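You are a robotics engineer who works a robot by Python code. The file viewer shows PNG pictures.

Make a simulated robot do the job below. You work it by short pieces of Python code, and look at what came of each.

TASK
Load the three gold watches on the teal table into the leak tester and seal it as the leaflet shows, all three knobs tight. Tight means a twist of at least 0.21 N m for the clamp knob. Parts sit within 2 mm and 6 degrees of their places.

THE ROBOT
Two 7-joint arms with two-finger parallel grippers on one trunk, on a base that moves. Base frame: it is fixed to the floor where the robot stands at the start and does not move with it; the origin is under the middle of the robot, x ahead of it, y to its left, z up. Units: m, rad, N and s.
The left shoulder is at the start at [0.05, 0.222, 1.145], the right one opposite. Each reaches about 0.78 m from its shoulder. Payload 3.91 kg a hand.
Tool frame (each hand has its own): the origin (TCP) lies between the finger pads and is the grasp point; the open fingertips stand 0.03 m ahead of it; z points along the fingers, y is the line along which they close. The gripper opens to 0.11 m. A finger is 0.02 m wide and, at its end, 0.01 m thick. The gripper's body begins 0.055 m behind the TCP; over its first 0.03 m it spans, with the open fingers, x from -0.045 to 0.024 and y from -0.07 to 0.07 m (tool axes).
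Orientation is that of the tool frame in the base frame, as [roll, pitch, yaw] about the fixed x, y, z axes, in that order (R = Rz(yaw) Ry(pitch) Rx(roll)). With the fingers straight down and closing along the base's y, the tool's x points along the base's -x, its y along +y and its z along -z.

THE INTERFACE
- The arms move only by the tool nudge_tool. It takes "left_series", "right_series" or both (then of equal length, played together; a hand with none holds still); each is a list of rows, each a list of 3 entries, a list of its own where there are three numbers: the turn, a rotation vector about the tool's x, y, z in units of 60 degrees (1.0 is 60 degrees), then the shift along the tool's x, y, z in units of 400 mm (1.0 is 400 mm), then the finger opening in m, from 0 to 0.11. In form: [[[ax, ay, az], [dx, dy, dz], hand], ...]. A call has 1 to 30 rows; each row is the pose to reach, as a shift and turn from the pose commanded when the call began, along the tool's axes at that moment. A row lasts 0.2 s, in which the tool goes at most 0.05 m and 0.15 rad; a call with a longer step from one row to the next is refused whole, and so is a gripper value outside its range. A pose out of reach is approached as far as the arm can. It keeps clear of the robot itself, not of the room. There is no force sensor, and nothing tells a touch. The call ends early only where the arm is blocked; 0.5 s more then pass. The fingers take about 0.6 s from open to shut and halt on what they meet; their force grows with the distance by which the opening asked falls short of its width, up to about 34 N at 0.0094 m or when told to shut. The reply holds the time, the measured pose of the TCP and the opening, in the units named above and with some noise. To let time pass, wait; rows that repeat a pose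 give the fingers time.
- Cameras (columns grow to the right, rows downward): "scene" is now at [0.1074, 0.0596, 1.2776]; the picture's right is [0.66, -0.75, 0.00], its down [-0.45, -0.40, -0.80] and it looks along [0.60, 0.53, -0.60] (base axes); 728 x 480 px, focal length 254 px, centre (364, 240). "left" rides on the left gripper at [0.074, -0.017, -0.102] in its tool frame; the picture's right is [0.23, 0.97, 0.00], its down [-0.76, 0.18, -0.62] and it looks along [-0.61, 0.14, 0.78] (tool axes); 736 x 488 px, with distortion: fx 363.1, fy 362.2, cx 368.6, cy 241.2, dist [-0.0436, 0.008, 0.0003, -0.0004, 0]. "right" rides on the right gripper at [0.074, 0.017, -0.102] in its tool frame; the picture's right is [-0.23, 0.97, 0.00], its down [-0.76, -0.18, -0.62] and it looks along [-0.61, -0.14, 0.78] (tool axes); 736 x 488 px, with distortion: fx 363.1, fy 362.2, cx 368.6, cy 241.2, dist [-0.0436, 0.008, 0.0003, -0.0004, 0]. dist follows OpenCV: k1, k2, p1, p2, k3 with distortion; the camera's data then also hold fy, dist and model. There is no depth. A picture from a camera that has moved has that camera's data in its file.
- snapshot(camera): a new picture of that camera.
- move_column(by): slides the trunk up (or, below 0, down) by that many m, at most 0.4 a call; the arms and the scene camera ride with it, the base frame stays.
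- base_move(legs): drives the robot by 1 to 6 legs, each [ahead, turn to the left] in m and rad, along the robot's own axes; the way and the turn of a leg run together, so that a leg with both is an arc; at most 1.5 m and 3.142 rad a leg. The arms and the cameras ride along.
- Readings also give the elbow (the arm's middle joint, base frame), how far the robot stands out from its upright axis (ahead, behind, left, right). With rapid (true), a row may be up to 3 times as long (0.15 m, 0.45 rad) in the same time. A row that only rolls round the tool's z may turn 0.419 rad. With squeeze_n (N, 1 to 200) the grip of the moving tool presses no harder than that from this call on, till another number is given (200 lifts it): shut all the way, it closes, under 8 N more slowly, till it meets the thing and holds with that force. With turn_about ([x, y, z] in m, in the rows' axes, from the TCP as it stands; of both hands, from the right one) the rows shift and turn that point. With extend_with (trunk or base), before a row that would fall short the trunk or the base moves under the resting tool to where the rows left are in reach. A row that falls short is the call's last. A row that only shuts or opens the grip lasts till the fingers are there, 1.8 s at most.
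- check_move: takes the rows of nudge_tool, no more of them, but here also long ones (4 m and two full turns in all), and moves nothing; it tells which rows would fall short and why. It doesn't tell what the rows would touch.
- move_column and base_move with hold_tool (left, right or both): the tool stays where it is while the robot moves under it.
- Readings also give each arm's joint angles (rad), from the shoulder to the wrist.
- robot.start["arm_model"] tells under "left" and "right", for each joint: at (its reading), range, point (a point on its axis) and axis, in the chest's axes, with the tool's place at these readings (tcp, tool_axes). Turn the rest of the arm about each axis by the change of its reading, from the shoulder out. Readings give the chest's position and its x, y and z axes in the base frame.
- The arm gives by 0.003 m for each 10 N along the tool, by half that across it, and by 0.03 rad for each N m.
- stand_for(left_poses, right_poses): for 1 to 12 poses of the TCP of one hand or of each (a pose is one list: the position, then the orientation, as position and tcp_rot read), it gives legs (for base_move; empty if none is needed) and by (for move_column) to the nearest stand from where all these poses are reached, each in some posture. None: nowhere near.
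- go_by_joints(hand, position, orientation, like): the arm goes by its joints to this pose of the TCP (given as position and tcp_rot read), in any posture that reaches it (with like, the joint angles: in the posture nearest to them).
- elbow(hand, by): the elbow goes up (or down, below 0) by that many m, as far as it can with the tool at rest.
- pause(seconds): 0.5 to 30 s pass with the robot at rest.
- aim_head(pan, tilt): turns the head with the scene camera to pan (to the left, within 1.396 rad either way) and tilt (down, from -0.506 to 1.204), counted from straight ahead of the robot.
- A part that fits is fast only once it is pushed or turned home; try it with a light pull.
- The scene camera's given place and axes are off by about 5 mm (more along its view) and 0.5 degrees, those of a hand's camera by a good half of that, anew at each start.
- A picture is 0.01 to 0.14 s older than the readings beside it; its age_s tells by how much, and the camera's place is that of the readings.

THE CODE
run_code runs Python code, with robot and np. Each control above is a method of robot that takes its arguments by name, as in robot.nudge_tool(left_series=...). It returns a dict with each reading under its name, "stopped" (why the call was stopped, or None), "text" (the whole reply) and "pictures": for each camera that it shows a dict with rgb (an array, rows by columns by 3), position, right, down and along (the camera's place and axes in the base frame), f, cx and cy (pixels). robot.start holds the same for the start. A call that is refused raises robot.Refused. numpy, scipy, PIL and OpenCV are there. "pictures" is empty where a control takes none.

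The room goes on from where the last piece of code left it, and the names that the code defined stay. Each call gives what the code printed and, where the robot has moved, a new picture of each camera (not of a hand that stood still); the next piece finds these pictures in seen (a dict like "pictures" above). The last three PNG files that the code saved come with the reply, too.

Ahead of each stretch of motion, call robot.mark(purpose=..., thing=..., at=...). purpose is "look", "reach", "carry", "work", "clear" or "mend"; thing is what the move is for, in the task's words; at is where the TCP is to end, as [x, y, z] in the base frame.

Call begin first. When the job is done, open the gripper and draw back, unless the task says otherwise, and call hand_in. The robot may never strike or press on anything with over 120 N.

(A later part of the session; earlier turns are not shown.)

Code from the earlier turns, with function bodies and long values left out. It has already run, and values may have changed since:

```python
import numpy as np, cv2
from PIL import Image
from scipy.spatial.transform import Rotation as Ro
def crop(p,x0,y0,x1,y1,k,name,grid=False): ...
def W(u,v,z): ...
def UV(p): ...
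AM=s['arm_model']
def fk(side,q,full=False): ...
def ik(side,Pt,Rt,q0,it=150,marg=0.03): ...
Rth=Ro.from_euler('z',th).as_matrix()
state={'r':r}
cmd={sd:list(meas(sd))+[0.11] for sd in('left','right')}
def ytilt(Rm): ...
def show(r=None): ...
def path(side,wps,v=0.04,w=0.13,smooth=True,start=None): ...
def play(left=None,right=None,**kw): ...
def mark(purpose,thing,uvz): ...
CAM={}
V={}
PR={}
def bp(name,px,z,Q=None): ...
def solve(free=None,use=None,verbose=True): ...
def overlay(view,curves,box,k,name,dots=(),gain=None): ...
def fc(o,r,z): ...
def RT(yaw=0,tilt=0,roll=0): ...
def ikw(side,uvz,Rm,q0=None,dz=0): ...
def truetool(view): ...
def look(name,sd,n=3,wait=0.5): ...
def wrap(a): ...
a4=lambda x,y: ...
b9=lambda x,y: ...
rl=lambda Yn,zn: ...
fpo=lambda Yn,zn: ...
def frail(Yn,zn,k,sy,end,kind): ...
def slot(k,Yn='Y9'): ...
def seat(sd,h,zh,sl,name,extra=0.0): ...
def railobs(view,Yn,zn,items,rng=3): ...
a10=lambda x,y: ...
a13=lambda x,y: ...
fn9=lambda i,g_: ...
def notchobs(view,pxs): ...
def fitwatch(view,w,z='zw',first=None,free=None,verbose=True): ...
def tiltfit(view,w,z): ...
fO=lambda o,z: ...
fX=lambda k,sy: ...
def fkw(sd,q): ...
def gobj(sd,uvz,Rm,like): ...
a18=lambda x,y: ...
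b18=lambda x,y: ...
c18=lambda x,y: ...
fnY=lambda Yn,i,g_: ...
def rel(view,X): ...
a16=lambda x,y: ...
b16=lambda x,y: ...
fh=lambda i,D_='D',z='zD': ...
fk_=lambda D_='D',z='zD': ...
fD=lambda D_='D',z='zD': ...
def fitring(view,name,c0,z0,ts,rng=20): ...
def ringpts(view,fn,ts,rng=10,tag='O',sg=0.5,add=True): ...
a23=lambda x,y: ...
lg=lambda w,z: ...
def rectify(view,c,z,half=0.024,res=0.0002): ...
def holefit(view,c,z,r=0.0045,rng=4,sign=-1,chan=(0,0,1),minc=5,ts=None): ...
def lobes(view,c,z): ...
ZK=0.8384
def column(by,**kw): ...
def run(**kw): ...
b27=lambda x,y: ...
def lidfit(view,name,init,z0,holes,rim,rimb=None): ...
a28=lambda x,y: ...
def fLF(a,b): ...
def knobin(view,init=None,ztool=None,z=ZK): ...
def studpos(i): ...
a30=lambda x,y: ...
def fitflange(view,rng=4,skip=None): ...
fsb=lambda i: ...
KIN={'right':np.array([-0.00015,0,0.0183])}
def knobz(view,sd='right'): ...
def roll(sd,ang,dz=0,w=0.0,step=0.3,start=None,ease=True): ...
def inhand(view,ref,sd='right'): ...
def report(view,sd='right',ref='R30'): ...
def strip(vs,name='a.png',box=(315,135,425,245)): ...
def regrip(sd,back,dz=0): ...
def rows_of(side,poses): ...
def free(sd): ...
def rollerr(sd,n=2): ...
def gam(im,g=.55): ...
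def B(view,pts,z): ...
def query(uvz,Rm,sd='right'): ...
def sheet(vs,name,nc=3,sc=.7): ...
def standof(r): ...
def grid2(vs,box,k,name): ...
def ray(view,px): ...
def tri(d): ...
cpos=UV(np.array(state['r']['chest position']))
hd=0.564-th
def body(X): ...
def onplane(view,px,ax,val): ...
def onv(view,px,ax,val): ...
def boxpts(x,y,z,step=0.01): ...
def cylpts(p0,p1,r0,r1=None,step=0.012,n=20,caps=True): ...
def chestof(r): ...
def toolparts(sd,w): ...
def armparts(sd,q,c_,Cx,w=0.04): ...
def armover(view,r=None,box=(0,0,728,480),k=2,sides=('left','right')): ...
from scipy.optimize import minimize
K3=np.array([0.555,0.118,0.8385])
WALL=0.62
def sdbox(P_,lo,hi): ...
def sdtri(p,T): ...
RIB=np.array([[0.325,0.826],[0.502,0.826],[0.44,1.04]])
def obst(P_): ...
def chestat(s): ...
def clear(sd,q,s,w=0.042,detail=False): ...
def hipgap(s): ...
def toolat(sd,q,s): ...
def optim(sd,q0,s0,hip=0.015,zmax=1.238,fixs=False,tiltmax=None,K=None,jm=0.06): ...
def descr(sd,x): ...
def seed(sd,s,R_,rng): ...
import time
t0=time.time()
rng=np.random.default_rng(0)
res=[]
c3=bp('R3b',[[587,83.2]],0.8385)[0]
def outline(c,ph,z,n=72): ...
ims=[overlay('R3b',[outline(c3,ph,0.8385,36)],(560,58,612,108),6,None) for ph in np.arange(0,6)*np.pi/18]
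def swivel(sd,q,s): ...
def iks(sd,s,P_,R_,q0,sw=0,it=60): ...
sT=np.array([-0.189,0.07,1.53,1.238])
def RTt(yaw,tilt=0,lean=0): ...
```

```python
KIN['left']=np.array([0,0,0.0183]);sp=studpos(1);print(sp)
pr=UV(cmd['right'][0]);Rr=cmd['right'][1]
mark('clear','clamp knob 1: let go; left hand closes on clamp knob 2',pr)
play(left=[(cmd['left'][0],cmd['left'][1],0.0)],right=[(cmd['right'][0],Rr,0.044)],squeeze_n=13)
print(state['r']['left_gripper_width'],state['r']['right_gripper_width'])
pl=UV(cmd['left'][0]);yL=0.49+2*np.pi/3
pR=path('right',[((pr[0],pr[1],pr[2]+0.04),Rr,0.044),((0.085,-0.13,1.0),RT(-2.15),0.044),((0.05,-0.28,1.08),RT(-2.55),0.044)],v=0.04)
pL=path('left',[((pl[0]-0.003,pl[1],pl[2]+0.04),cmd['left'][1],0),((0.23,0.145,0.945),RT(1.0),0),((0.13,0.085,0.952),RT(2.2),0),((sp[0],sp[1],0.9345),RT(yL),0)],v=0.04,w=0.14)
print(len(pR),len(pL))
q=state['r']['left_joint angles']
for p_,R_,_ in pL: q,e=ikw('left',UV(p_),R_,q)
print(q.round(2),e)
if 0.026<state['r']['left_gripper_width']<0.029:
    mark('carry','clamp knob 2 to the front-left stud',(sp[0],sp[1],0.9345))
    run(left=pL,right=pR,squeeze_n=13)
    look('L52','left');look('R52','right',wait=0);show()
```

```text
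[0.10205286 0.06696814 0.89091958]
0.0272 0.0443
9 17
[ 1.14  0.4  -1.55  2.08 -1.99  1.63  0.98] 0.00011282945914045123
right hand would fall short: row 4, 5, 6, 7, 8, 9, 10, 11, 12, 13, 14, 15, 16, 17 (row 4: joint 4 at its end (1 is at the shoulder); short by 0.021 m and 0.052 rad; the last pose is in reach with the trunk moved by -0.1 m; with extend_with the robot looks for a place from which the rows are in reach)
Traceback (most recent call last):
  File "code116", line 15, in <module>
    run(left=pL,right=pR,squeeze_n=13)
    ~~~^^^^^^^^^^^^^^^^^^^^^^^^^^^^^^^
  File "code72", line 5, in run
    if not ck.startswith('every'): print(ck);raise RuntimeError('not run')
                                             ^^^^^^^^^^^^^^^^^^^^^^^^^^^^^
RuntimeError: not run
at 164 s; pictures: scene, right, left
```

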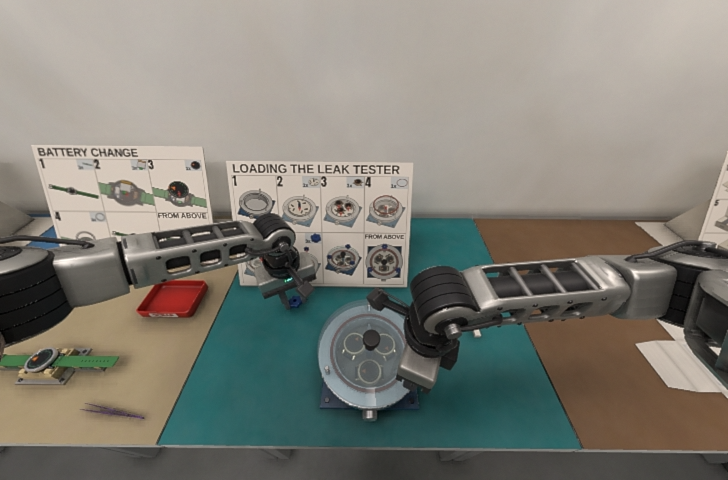

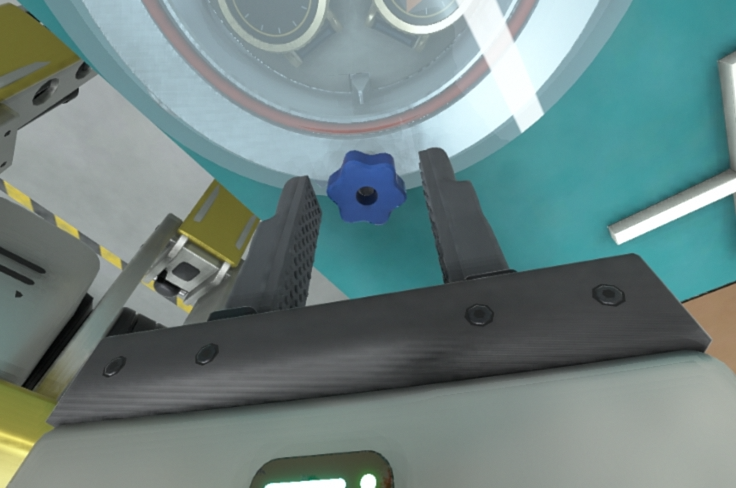

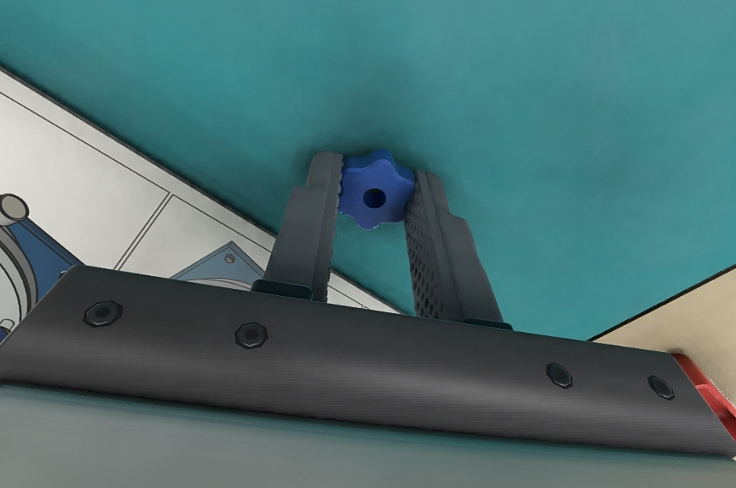

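```python
look('L52','left',wait=0)
def fromBody(b): return np.array([cpos[0]+np.cos(hd)*b[0]-np.sin(hd)*b[1],cpos[1]+np.sin(hd)*b[0]+np.cos(hd)*b[1],b[2]])
def wouldsee(sd,uvz,Rm,X):
    M=Rth.T@Rm;o=np.array(uvz)+M@CAM[sd][0];d=(np.atleast_2d(X)-o)@(M@CAM[sd][1]);return np.c_[368.6+363*d[:,0]/d[:,2],241+362*d[:,1]/d[:,2]].round(0)
wp=(0.09,-0.37,1.08)
for y in(-2.3,-2.6,-2.9): print(y,wouldsee('right',wp,RT(y),[fromBody((0,-.17,.87)),fromBody((0,-.17,.72)),fromBody((0,-.17,.97)),fromBody((0,-.12,0.0))]).tolist())
pR=path('right',[((pr[0],pr[1],pr[2]+0.04),Rr,0.044),((0.135,-0.17,0.995),RT(-2.2),0.044),((0.135,-0.28,1.05),RT(-2.5),0.044),(wp,RT(-2.8),0.044)],v=0.04)
print(len(pR))
mark('carry','clamp knob 2 to the front-left stud',(sp[0],sp[1],0.9345))
run(left=pL,right=pR,squeeze_n=13)
look('L53','left');look('R53','right',wait=0);show()
```

```text
-2.3 [[46.0, 178.0], [127.0, 121.0], [-46.0, 243.0], [241.0, 19.0]]
-2.6 [[127.0, 248.0], [181.0, 181.0], [70.0, 318.0], [261.0, 59.0]]
-2.9 [[204.0, 292.0], [238.0, 222.0], [170.0, 363.0], [287.0, 89.0]]
11
left uvz [0.1012 0.0667 0.9353] yaw,tilt,roll [ 2.58e+00  2.00e-03 -1.00e-03] w 0.0272 err mm [-0.9 -0.2  0.8] rot [ 0.002  0.001 -0.004] q [1.141, 0.396, -1.559, 2.08, -1.991, 1.628, 0.981]
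right uvz [ 0.0917 -0.3701  1.0803] yaw,tilt,roll [-2.797e+00 -1.000e-03 -2.000e-03] w 0.0443 err mm [ 1.7 -0.1  0.3] rot [ 0.002 -0.     0.003] q [1.344, 1.953, -1.241, 2.37, -1.424, 1.593, 0.216]
t 168.4 stopped None chest z 1.2351
at 168 s; pictures: scene, right, left
```

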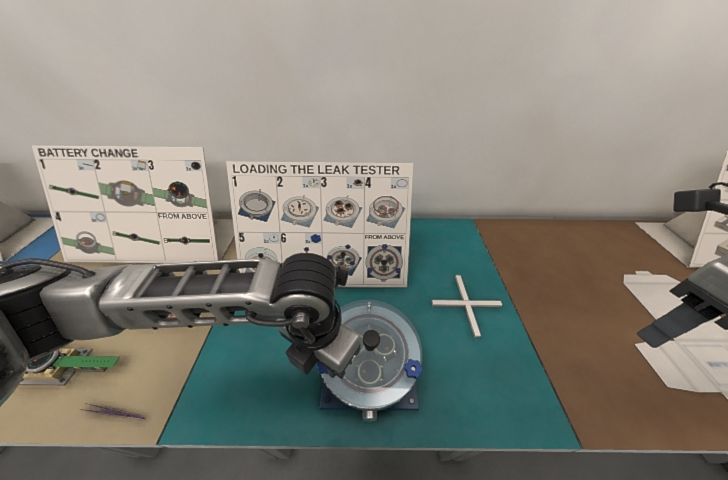

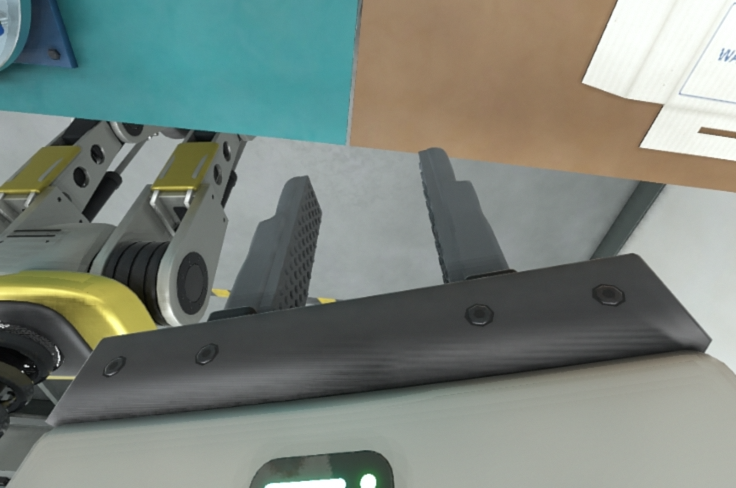

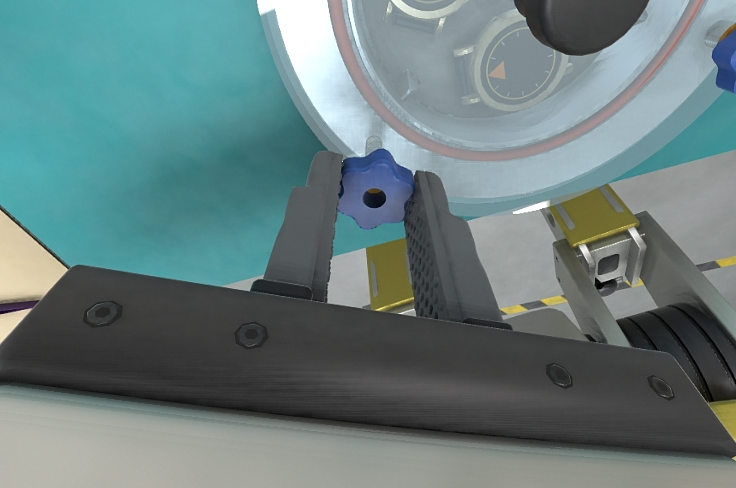

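```python
p52,_=truetool('L52');px,c,rr,ph=knobin('L52');print('L52 tcp',p52.round(4),'knob',c,rr,ph,'in tool',rel('L52',[*c,ZK]))
KIN['left']=rel('L52',[*c,ZK])[0]/1e3
print(fitflange('L53'));print('before',truetool('L53')[0].round(4));solve(free=['n_L53'],verbose=False);p,Rv=truetool('L53');print('after',p.round(4),np.round(ytilt(Rv),4),PR['n_L53'].round(4))
zt=p[2]-KIN['left'][2];px,c,rr,ph=knobin('L53',z=zt);print('knob in tool',rel('L53',[*c,zt]),'stud',rel('L53',sp),'knob-stud mm',((c[:2]-sp[:2])*1e3).round(2))
ts=np.arange(0,6.28,.08)
overlay('L53',[fc('T','rfl','zfl')(PR,ts),np.array([[sp[0]+.004*np.cos(t),sp[1]+.004*np.sin(t),z] for t in ts[::6] for z in(0.8653,0.891)])],(230,0,736,260),3,'a.png')
```

```text
L52 tcp [0.2703 0.1652 0.8576] knob [0.27027774 0.16506557] 0.004321539485708361 (np.float64(0.47457530592992386), np.float64(0.014652633336838531), np.float64(0.0012398208573063175)) in tool [[ 0.06 -0.09 19.18]]
15
before [0.1017 0.0675 0.9354]
after [0.1018 0.0675 0.9353] [2.5794e+00 1.3000e-03 1.0000e-04] [-0.     -0.0001  0.      0.0001 -0.0001 -0.0001]
knob in tool [[ 0.09 -0.1  19.18]] stud [[ 0.57  0.34 44.34]] knob-stud mm [-0.15  0.62]
at 168 s; pictures: a.png
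```

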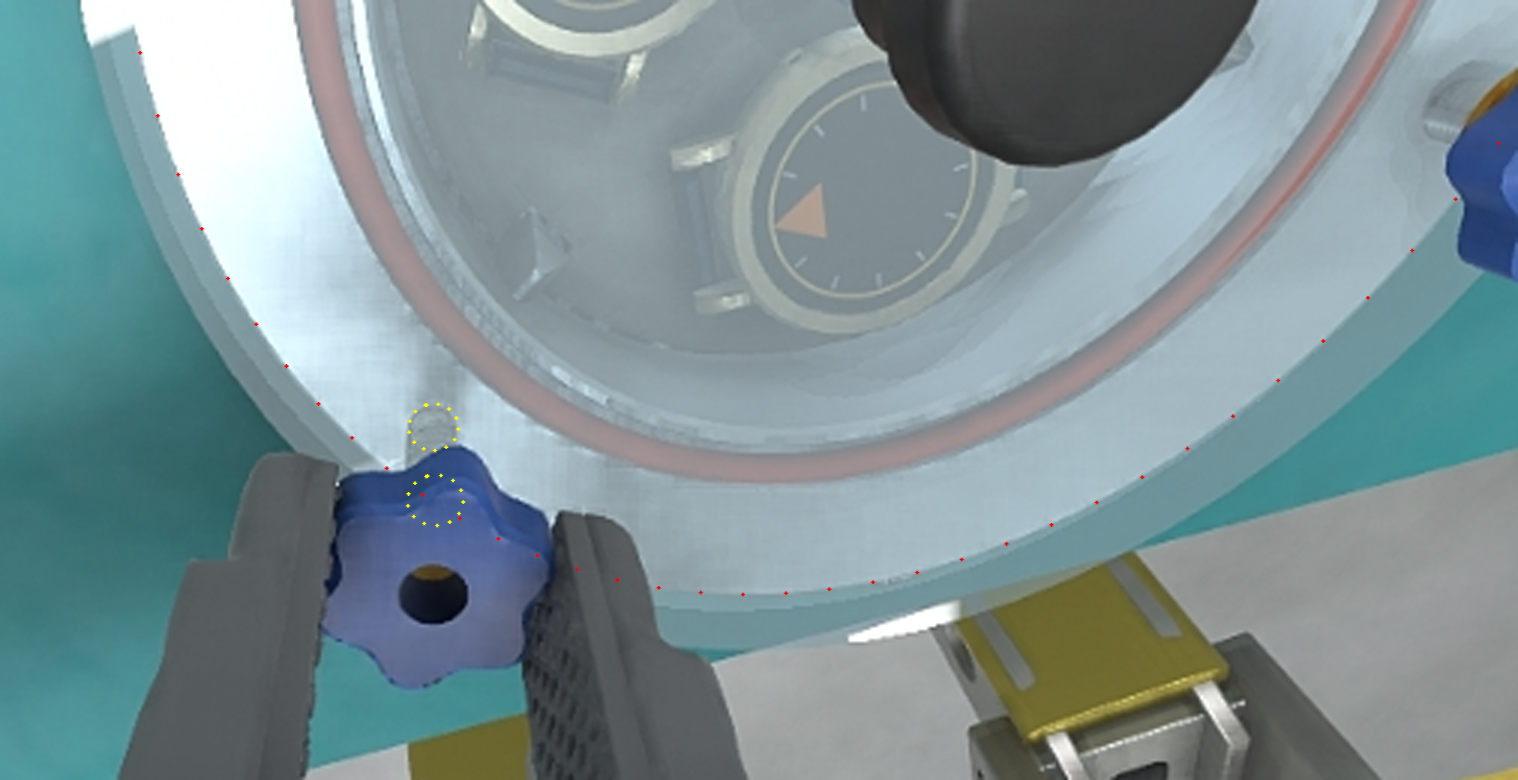

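```python
pc=UV(cmd['left'][0])+[0.00015,-0.00062,0];Rc=cmd['left'][1]
mark('carry','clamp knob 2 onto the front-left stud',pc-[0,0,0.0125])
run(left=[(W(*(pc-[0,0,dz])),Rc,0.0) for dz in(0.004,0.008,0.011,0.0125)],squeeze_n=13)
look('L54','left');report('L54','left','L53');show();strip(['L52','L53','L54'],box=(320,135,430,245))
```

```text
L54 tcp z 0.925 read z 0.9237 cmd z 0.922 gap mm 6.97 knob in tool [ 0.08 -0.11 19.18] stud [-0.76 -0.06 34.09] lag 0.0 roll err 0.004 0.0059 w 0.0272 q7 0.974 yaw 2.578
left uvz [0.1025 0.066  0.9237] yaw,tilt,roll [ 2.58  -0.    -0.003] w 0.0272 err mm [ 0.3 -0.3  1.7] rot [ 0.002 -0.001 -0.004] q [1.124, 0.393, -1.576, 2.061, -2.019, 1.611, 0.974]
right uvz [ 0.0915 -0.3702  1.0803] yaw,tilt,roll [-2.801  0.    -0.003] w 0.0443 err mm [ 1.5 -0.2  0.3] rot [ 0.002  0.001 -0.001] q [1.344, 1.953, -1.241, 2.37, -1.424, 1.592, 0.216]
t 169.9 stopped None chest z 1.2351
at 170 s; pictures: scene, left, a.png
```

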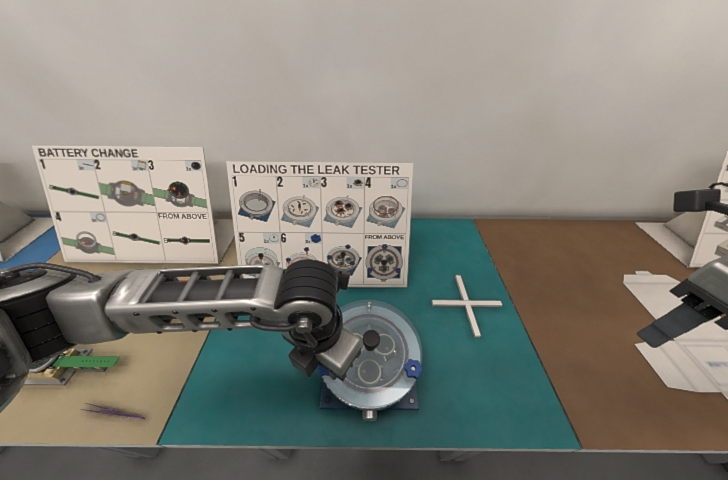

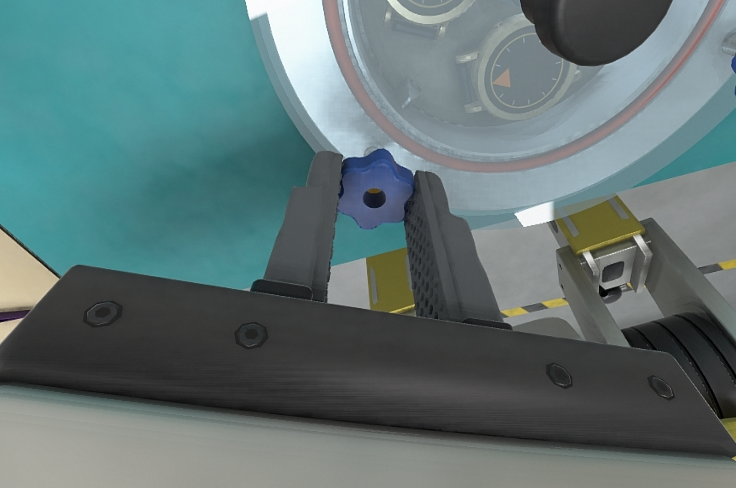

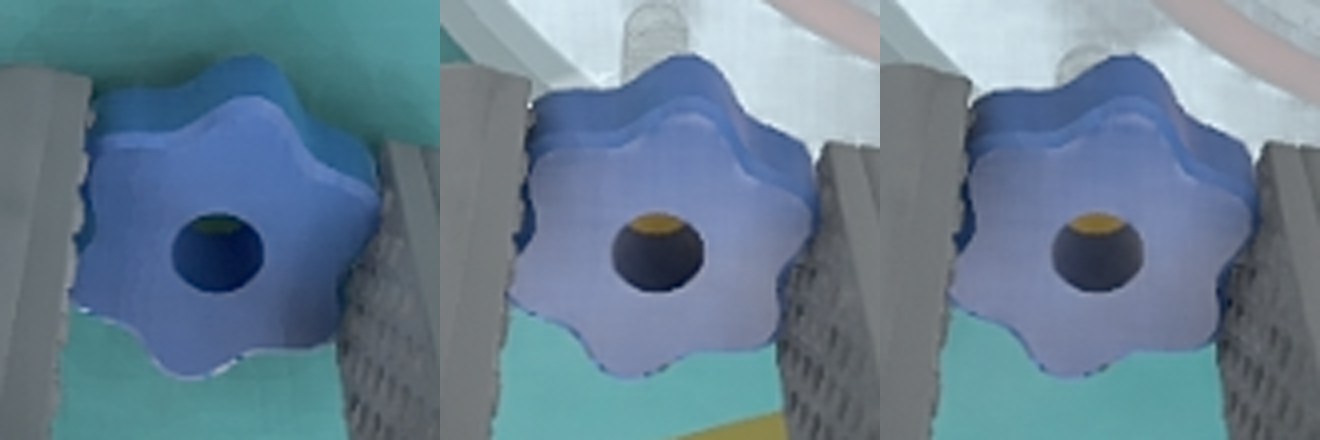

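```python
for v in('R30','R31','R32','R33','R34','R35'): print(v,V[v]['r']['right_position'][2],V[v]['cmd'][0][2].round(4),truetool(v)[0][2].round(4))
mark('work','clamp knob 2: screw on clockwise',UV(cmd['left'][0])-[0,0,0.006])
run(left=roll('left',3.665,-0.0005,step=0.36),squeeze_n=13);turn2=3.665
look('L55','left',wait=0);report('L55','left','L53');show();strip(['L53','L54','L55'],box=(320,135,430,245))
```

```text
R30 0.9324 0.9325 0.9332
R31 0.9213 0.922 0.9221
R32 0.9213 0.917 0.9221
R33 0.9209 0.9194 0.9205
R34 0.9218 0.9184 0.9211
R35 0.9215 0.9199 0.9207
L55 tcp z 0.9233 read z 0.9238 cmd z 0.9215 gap mm 5.23 knob in tool [ 0.07 -0.12 19.18] stud [ 0.1   0.6  32.35] lag -0.027 roll err 0.0002 0.0033 w 0.0272 q7 -2.567 yaw -1.084
left uvz [0.1022 0.0675 0.9238] yaw,tilt,roll [-1.081e+00 -1.000e-03 -3.000e-03] w 0.0272 err mm [-0.   1.1  2.3] rot [-0.     0.003 -0.   ] q [1.496, 0.33, -1.937, 2.061, -1.824, 1.265, -2.567]
right uvz [ 0.0912 -0.3699  1.0805] yaw,tilt,roll [-2.796 -0.    -0.003] w 0.0443 err mm [1.2 0.1 0.5] rot [0.002 0.001 0.004] q [1.344, 1.953, -1.241, 2.37, -1.424, 1.593, 0.216]
t 172.4 stopped None chest z 1.2337
at 172 s; pictures: scene, left, a.png
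```

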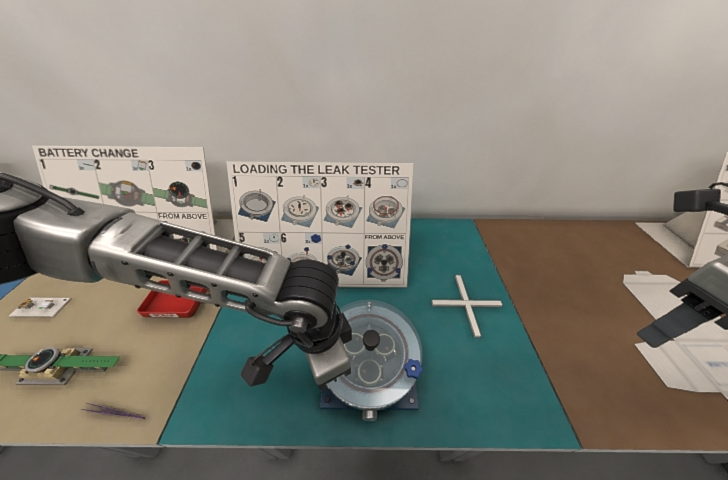

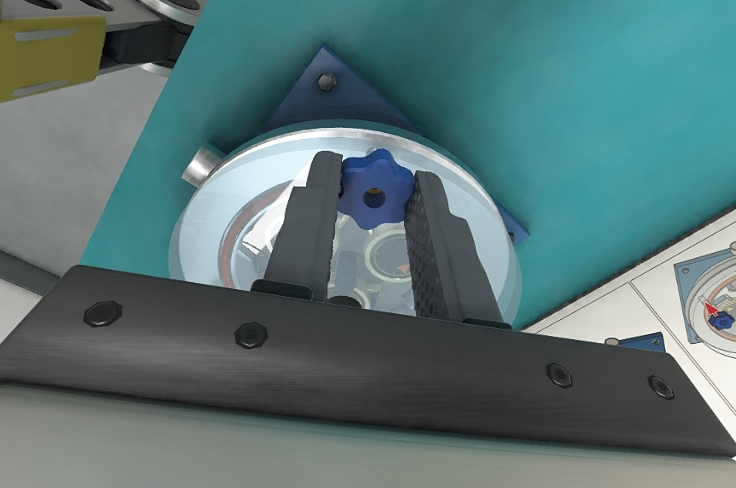

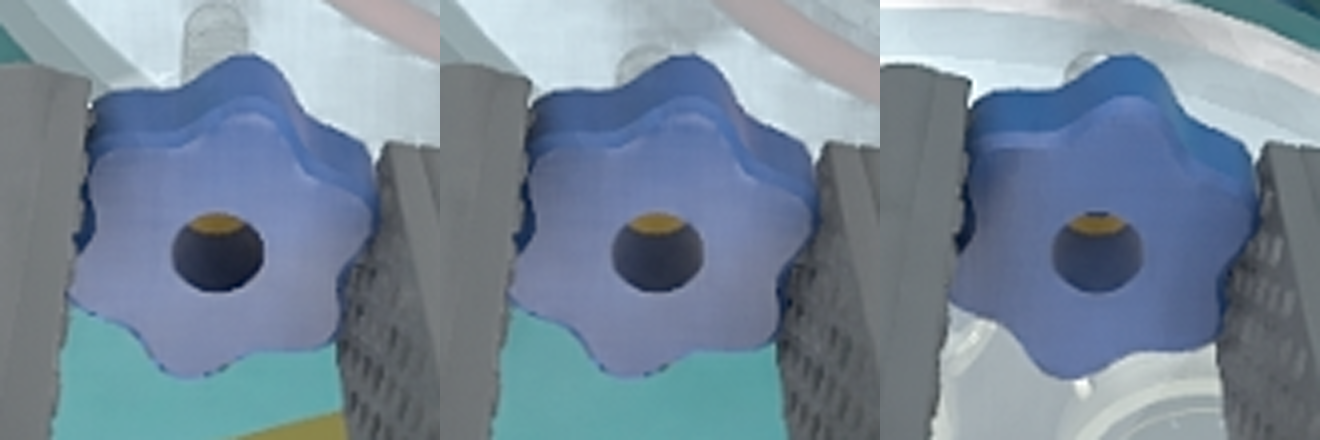

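```python
names=[]
for k in range(3):
    run(left=regrip('left',np.radians(300),0.001 if k==0 else 0),squeeze_n=13)
    w0=state['r']['left_gripper_width']
    if not 0.0265<w0<0.0282: print('odd grip',w0);break
    run(left=roll('left',np.radians(300),-0.00105,step=0.38),squeeze_n=13);turn2+=np.radians(300)
    nm='L%d'%(56+k);look(nm,'left',wait=0);report(nm,'left','L53');names.append(nm)
    if state['r']['left_gripper_width']>0.0277: break
print(turn2);show();strip(names,box=(320,135,430,245))
```

```text
L56 tcp z 0.9225 read z 0.923 cmd z 0.9215 gap mm 4.5 knob in tool [-0.93  0.14 19.18] stud [ 0.46  0.06 31.62] lag -0.008 roll err 0.0022 0.0032 w 0.0272 q7 -2.555 yaw -1.084
L57 tcp z 0.9216 read z 0.9218 cmd z 0.9204 gap mm 3.52 knob in tool [-2.09  0.25 19.18] stud [ 0.27 -0.69 30.64] lag -0.034 roll err 0.0032 0.0038 w 0.0272 q7 -2.562 yaw -1.084
L58 tcp z 0.9205 read z 0.922 cmd z 0.9194 gap mm 2.45 knob in tool [-2.71  0.44 19.18] stud [ 0.94 -0.25 29.57] lag -0.084 roll err 0.0022 0.005 w 0.0272 q7 -2.557 yaw -1.086
19.37296326794897
left uvz [0.1015 0.066  0.922 ] yaw,tilt,roll [-1.083 -0.003  0.004] w 0.0272 err mm [-0.7 -0.3  2.6] rot [ 0.004 -0.002 -0.002] q [1.518, 0.319, -1.962, 2.063, -1.82, 1.243, -2.557]
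right uvz [ 0.0916 -0.3702  1.0802] yaw,tilt,roll [-2.798e+00 -0.000e+00 -2.000e-03] w 0.0443 err mm [ 1.6 -0.2  0.2] rot [0.002 0.001 0.002] q [1.344, 1.953, -1.234, 2.368, -1.419, 1.599, 0.215]
t 196.0 stopped None chest z 1.2315
at 196 s; pictures: scene, a.png
```

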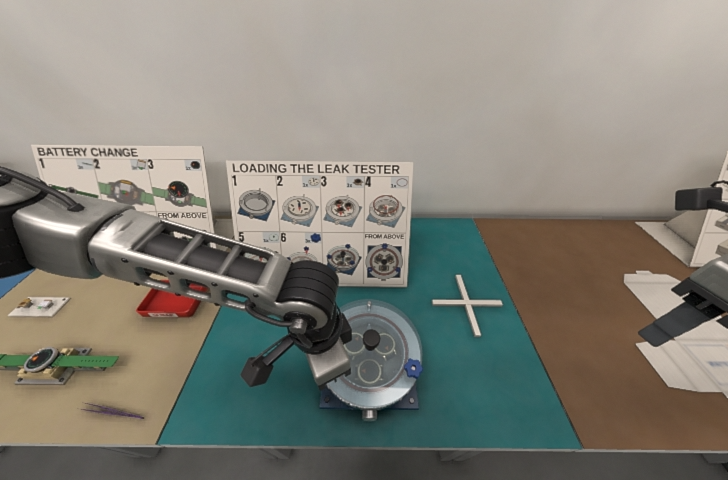

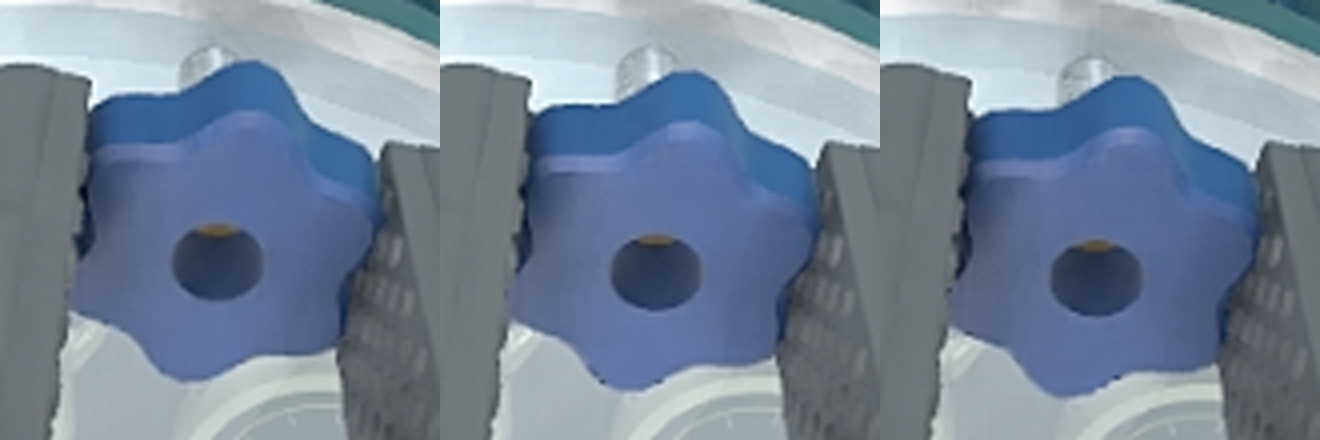

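```python
def strip2(vs,box,k=5,g=.7): return np.hstack([cv2.putText(cv2.resize(gam(V[v]['rgb'][box[1]:box[3],box[0]:box[2]],g),None,fx=k,fy=k,interpolation=cv2.INTER_CUBIC),v,(5,25),0,.8,(255,0,0),2) for v in vs])
Image.fromarray(np.vstack([strip2(['L54','L55','L56','L58'],(330,135,420,240)),strip2(['R30','R31','R32','R33'],(322,135,412,240)),strip2(['R34','R35','R37','R39'],(322,135,412,240))])).save('a.png')
look('S58','scene',wait=0)
Image.fromarray(V['L58']['rgb']).save('b.png')
crop(gam(V['S58']['rgb'],.7),290,290,440,420,8,'c.png')
```

```text
at 196 s; pictures: a.png, b.png, c.png
```

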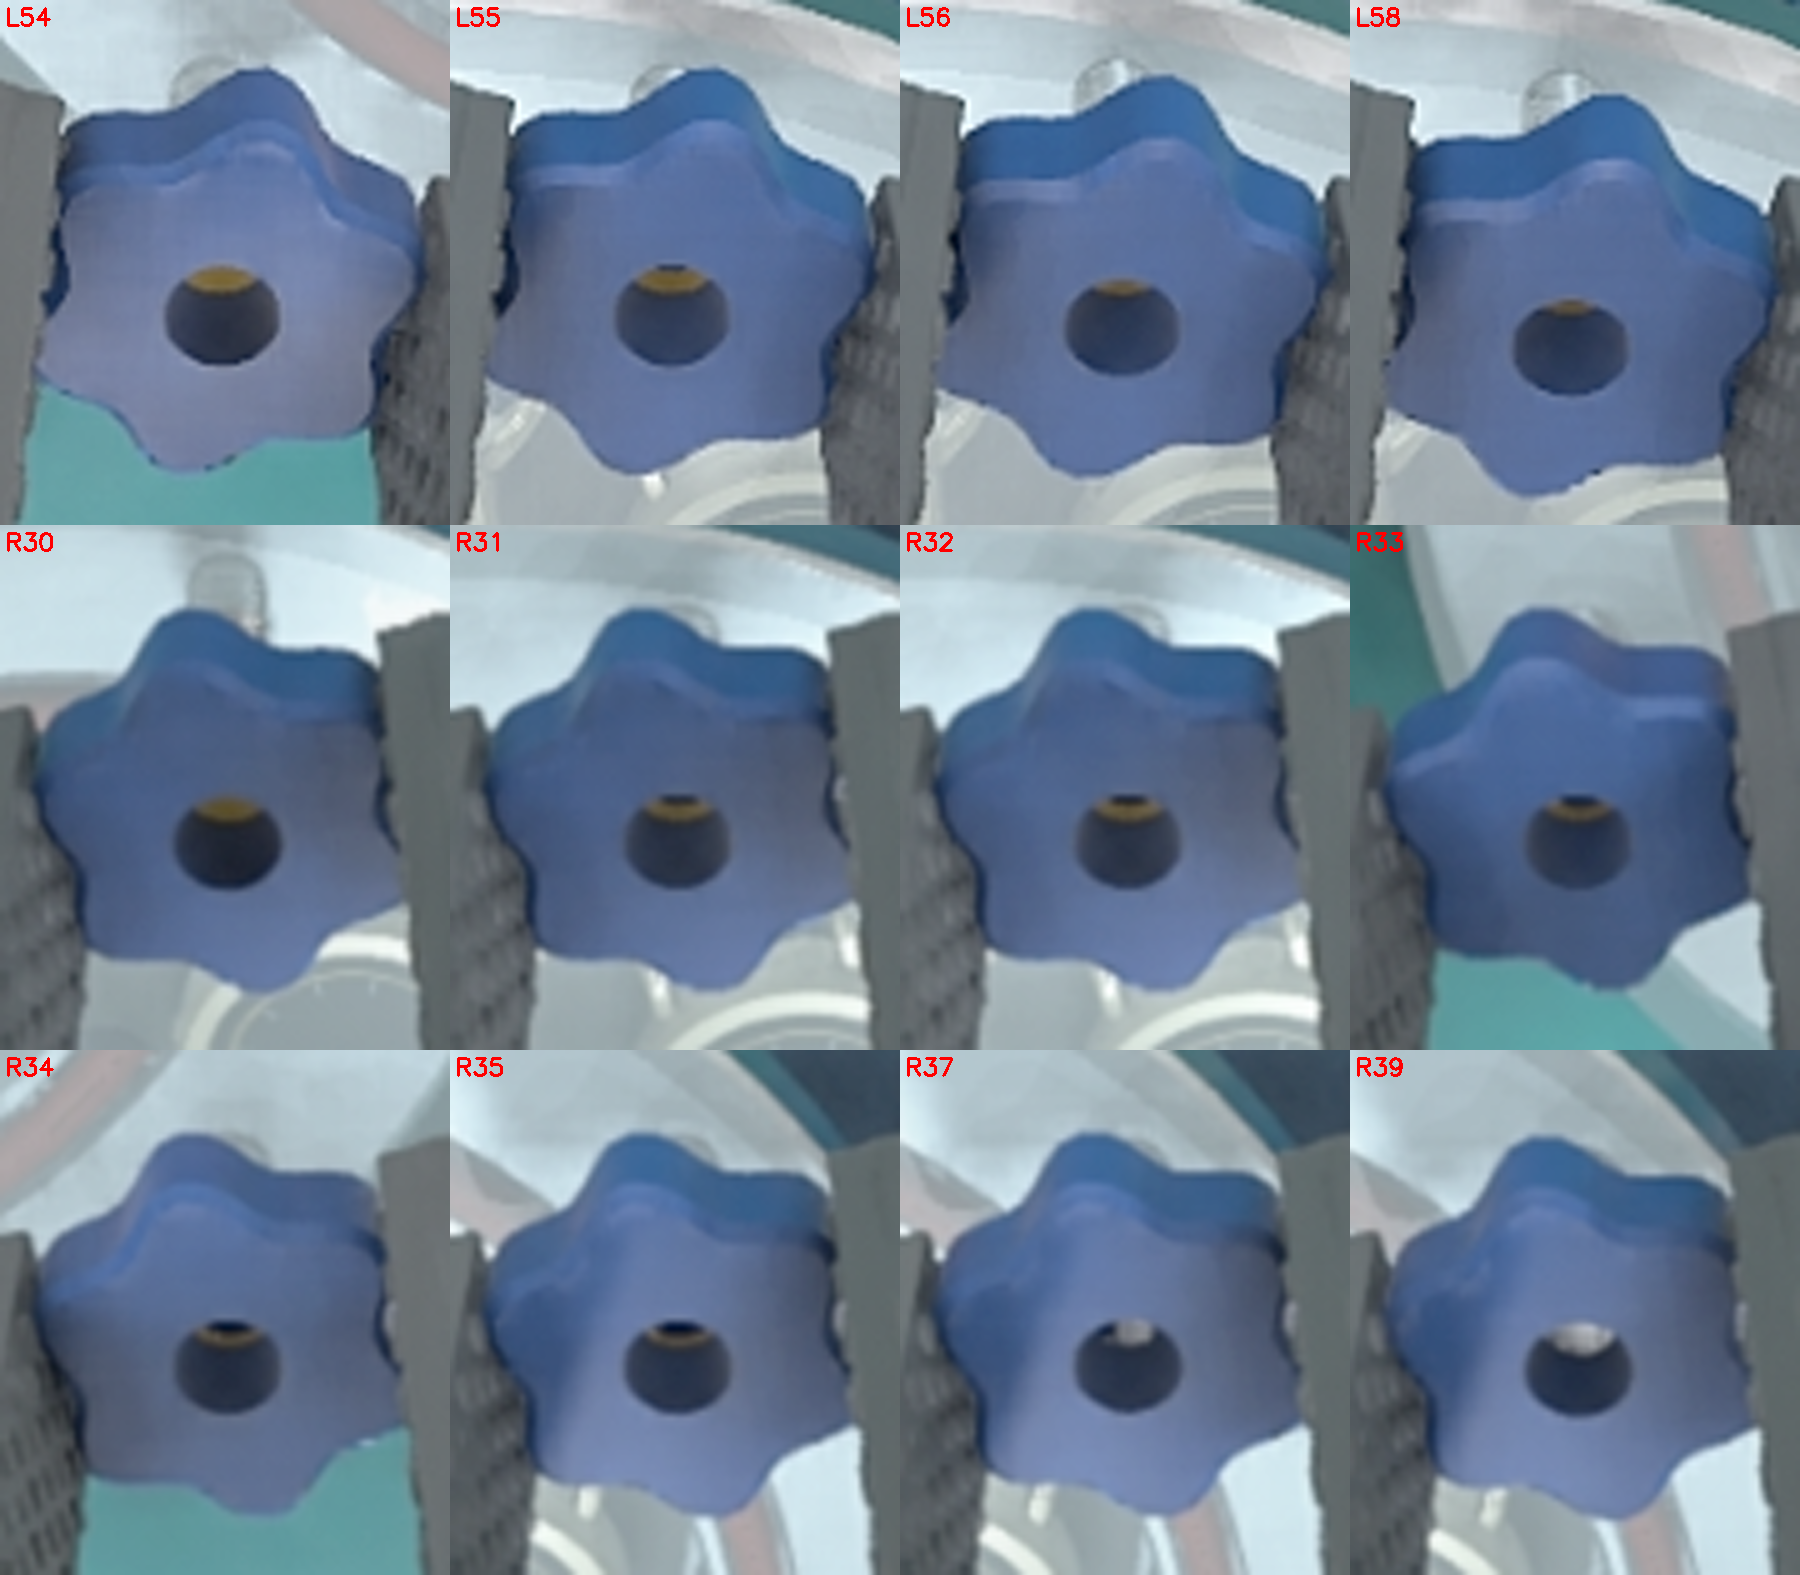

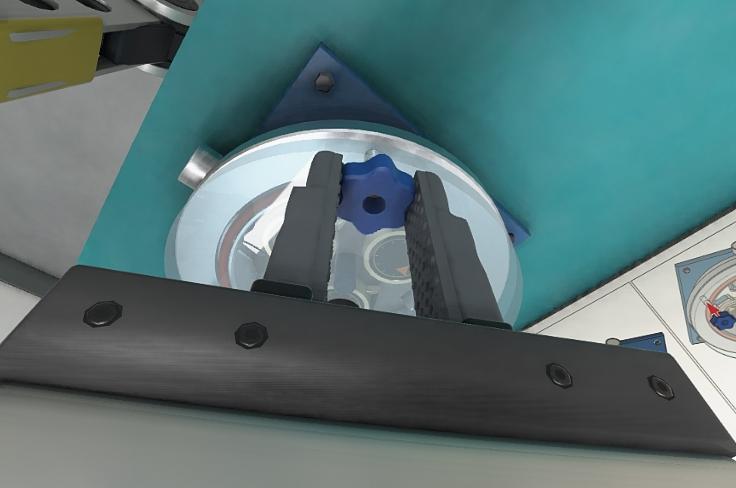

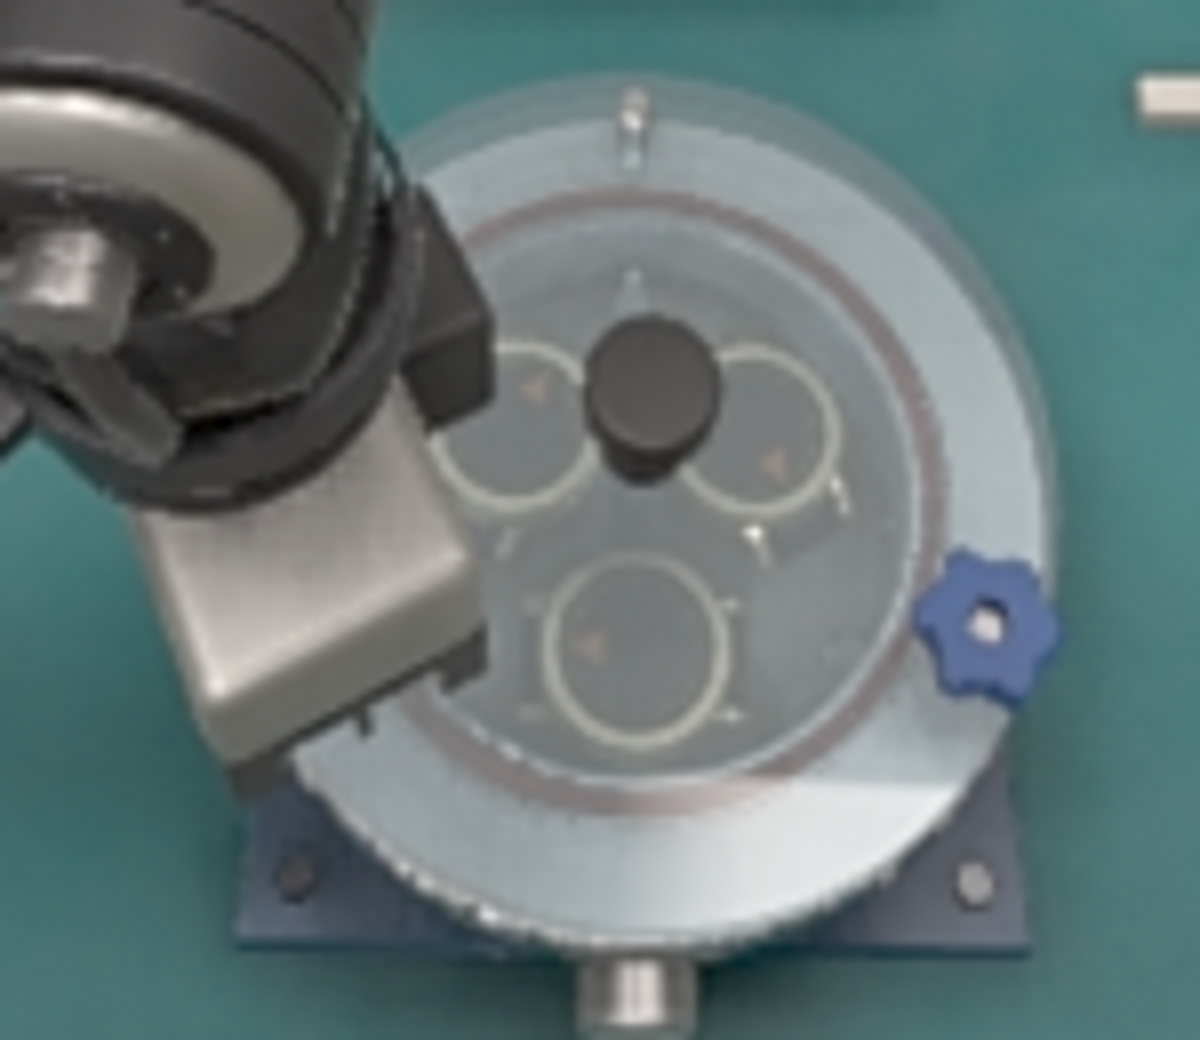

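```python
print({k:np.round(v,4) for k,v in PR.items() if not k.startswith('n_') and ('D' in k or 'lid' in k.lower() or 'fl' in k)})
T=PR['T'];ts=np.arange(0,6.283,.06)
def circ(r,z,c=None): 
    c=T if c is None else c;return np.c_[c[0]+r*np.cos(ts),c[1]+r*np.sin(ts),np.full(len(ts),z)]
Image.fromarray(np.hstack([overlay(v,[circ(.097,.8653)],(305,290,435,420),7,None,gain=.7) for v in('S29','S58')])).save('a.png')
rl=PR['rD'][0] if 'rD' in PR else 0.1
print([k for k in PR if not k.startswith('n_')])
```

```text
{'zfl': array([0.8652]), 'rfl': array([0.0969]), 'D': array([ 0.128 ,  0.2201, -1.5716]), 'zD': array([0.8321]), 'hD': array([0.0322]), 'rD': array([0.097]), 'thD': array([0.0121]), 'D27': array([ 0.1442, -0.0075, -2.0968]), 'zD27': array([0.9116]), 'tD27': array([-0.004, -0.005]), 'D28': array([ 0.1447, -0.0077, -2.0974]), 'zD28': array([0.8804]), 'tD28': array([-0.0002, -0.0024])}
['m_scene', 'm_left', 'm_right', 'T', 'zt', 'zpl', 'hpl', 'bolt', 'stud', 'zfl', 'rfl', 'rgo', 'rbo', 'zfo', 'k1', 'k2', 'Y', 'rY', 'zY', 'zpost', 'rn', 'fing', 'hn', 'Y5', 'zY5', 'tY5', 'Y6', 'zY6', 'w1', 'w2', 'w3', 'zw', 'rw', 'lug', 'tri', 'rd', 'rt', 'h2', 'zh2', 'rail', 'Y9', 'zY9', 'hpost', 'rpost', 's2', 'zs2', 'h1', 'zh1', 'f2', 'zf2', 's1', 'zs1', 'O', 'zO', 'rO', 'h3', 'zh3', 'Y18', 's3', 'zs3', 'D', 'zD', 'rh', 'hD', 'rD', 'O23', 'zO23', 'tO23', 'f3', 'zf3', 'O24', 'zO24', 'tO24', 'O25', 'zO25', 'tO25', 'thD', 'rhole', 'D27', 'zD27', 'tD27', 'D28', 'zD28', 'tD28', 'LF']
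at 196 s; pictures: a.png
```

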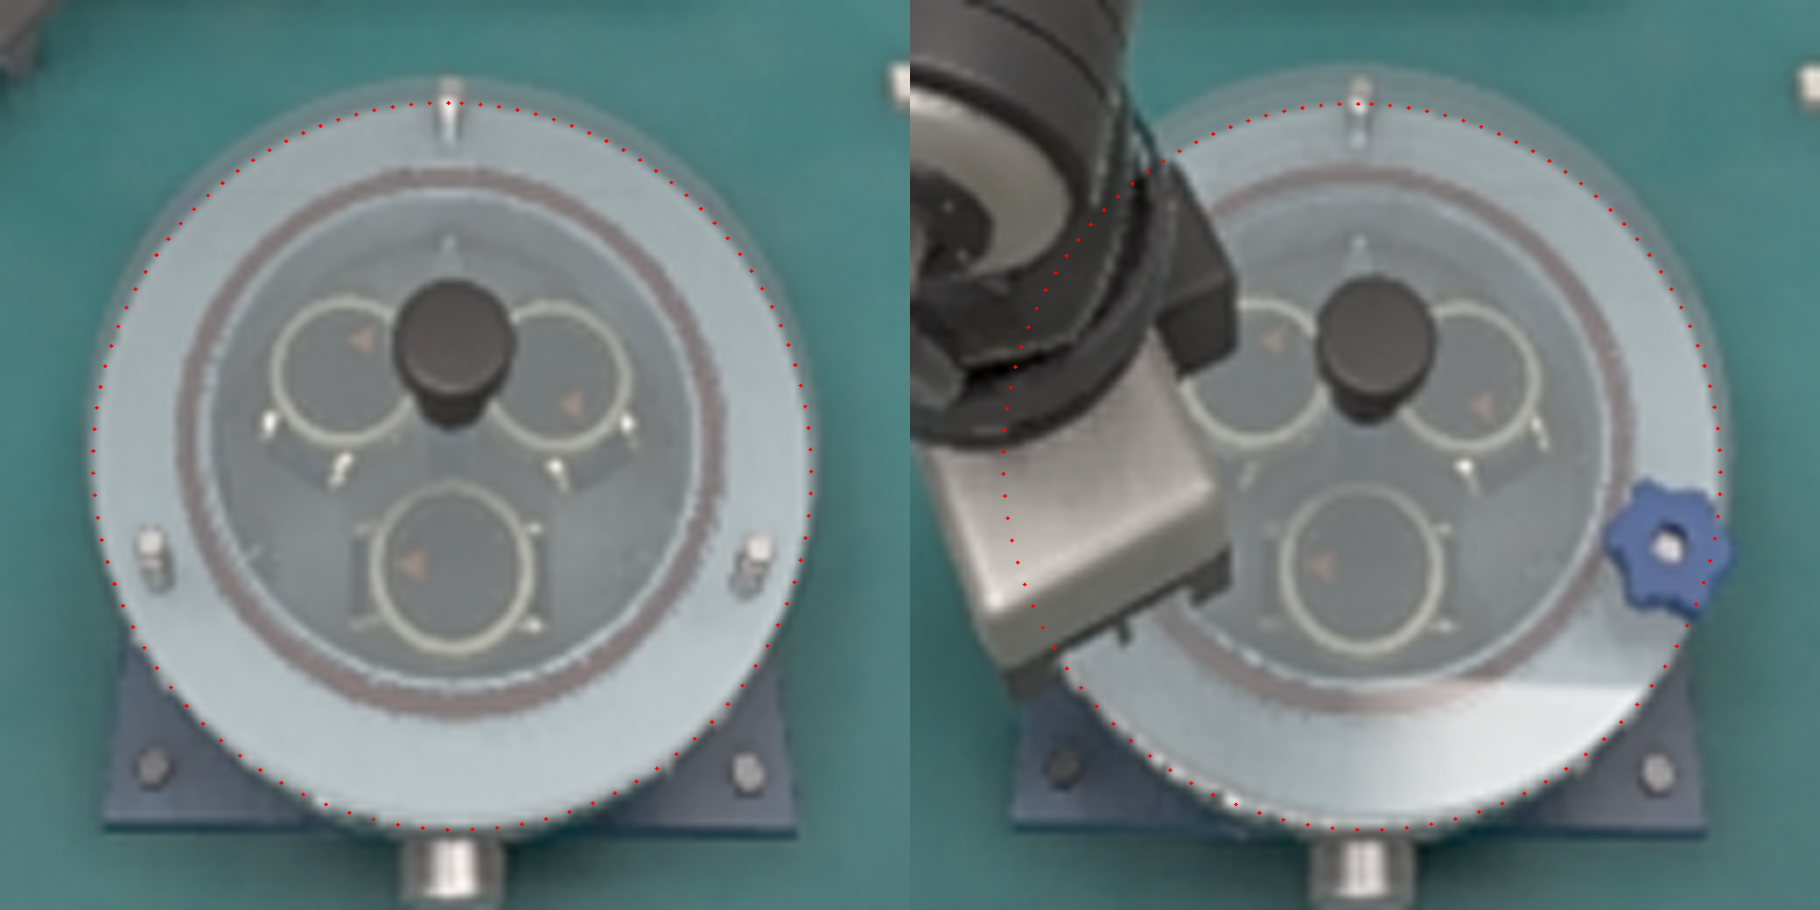

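```python
def lidrim(x,t,r=0.097,dz=0):
    # x: cu,cv,z,slope_u,slope_v
    Rl=Ro.from_rotvec([x[4],-x[3],0]).as_matrix();return np.array([x[0],x[1],x[2]])+np.c_[r*np.cos(t),r*np.sin(t),np.full(len(t),dz)]@Rl.T
x0=np.array([0.1447,-0.0077,0.8804,0,0]);x1=np.array([0.1447,-0.0077,0.8838,0.025,0.043])
ts=np.arange(0,6.283,.04)
overlay('L53',[lidrim(x0,ts),lidrim(x1,ts)],(240,0,736,240),3,'a.png')
overlay('L58',[lidrim(x0,ts),lidrim(x1,ts)],(150,100,550,340),4,'b.png')
overlay('R51',[lidrim(x0,ts),lidrim(x1,ts)],(0,0,660,220),2.5,'c.png')
```

```text
at 196 s; pictures: a.png, b.png, c.png
```

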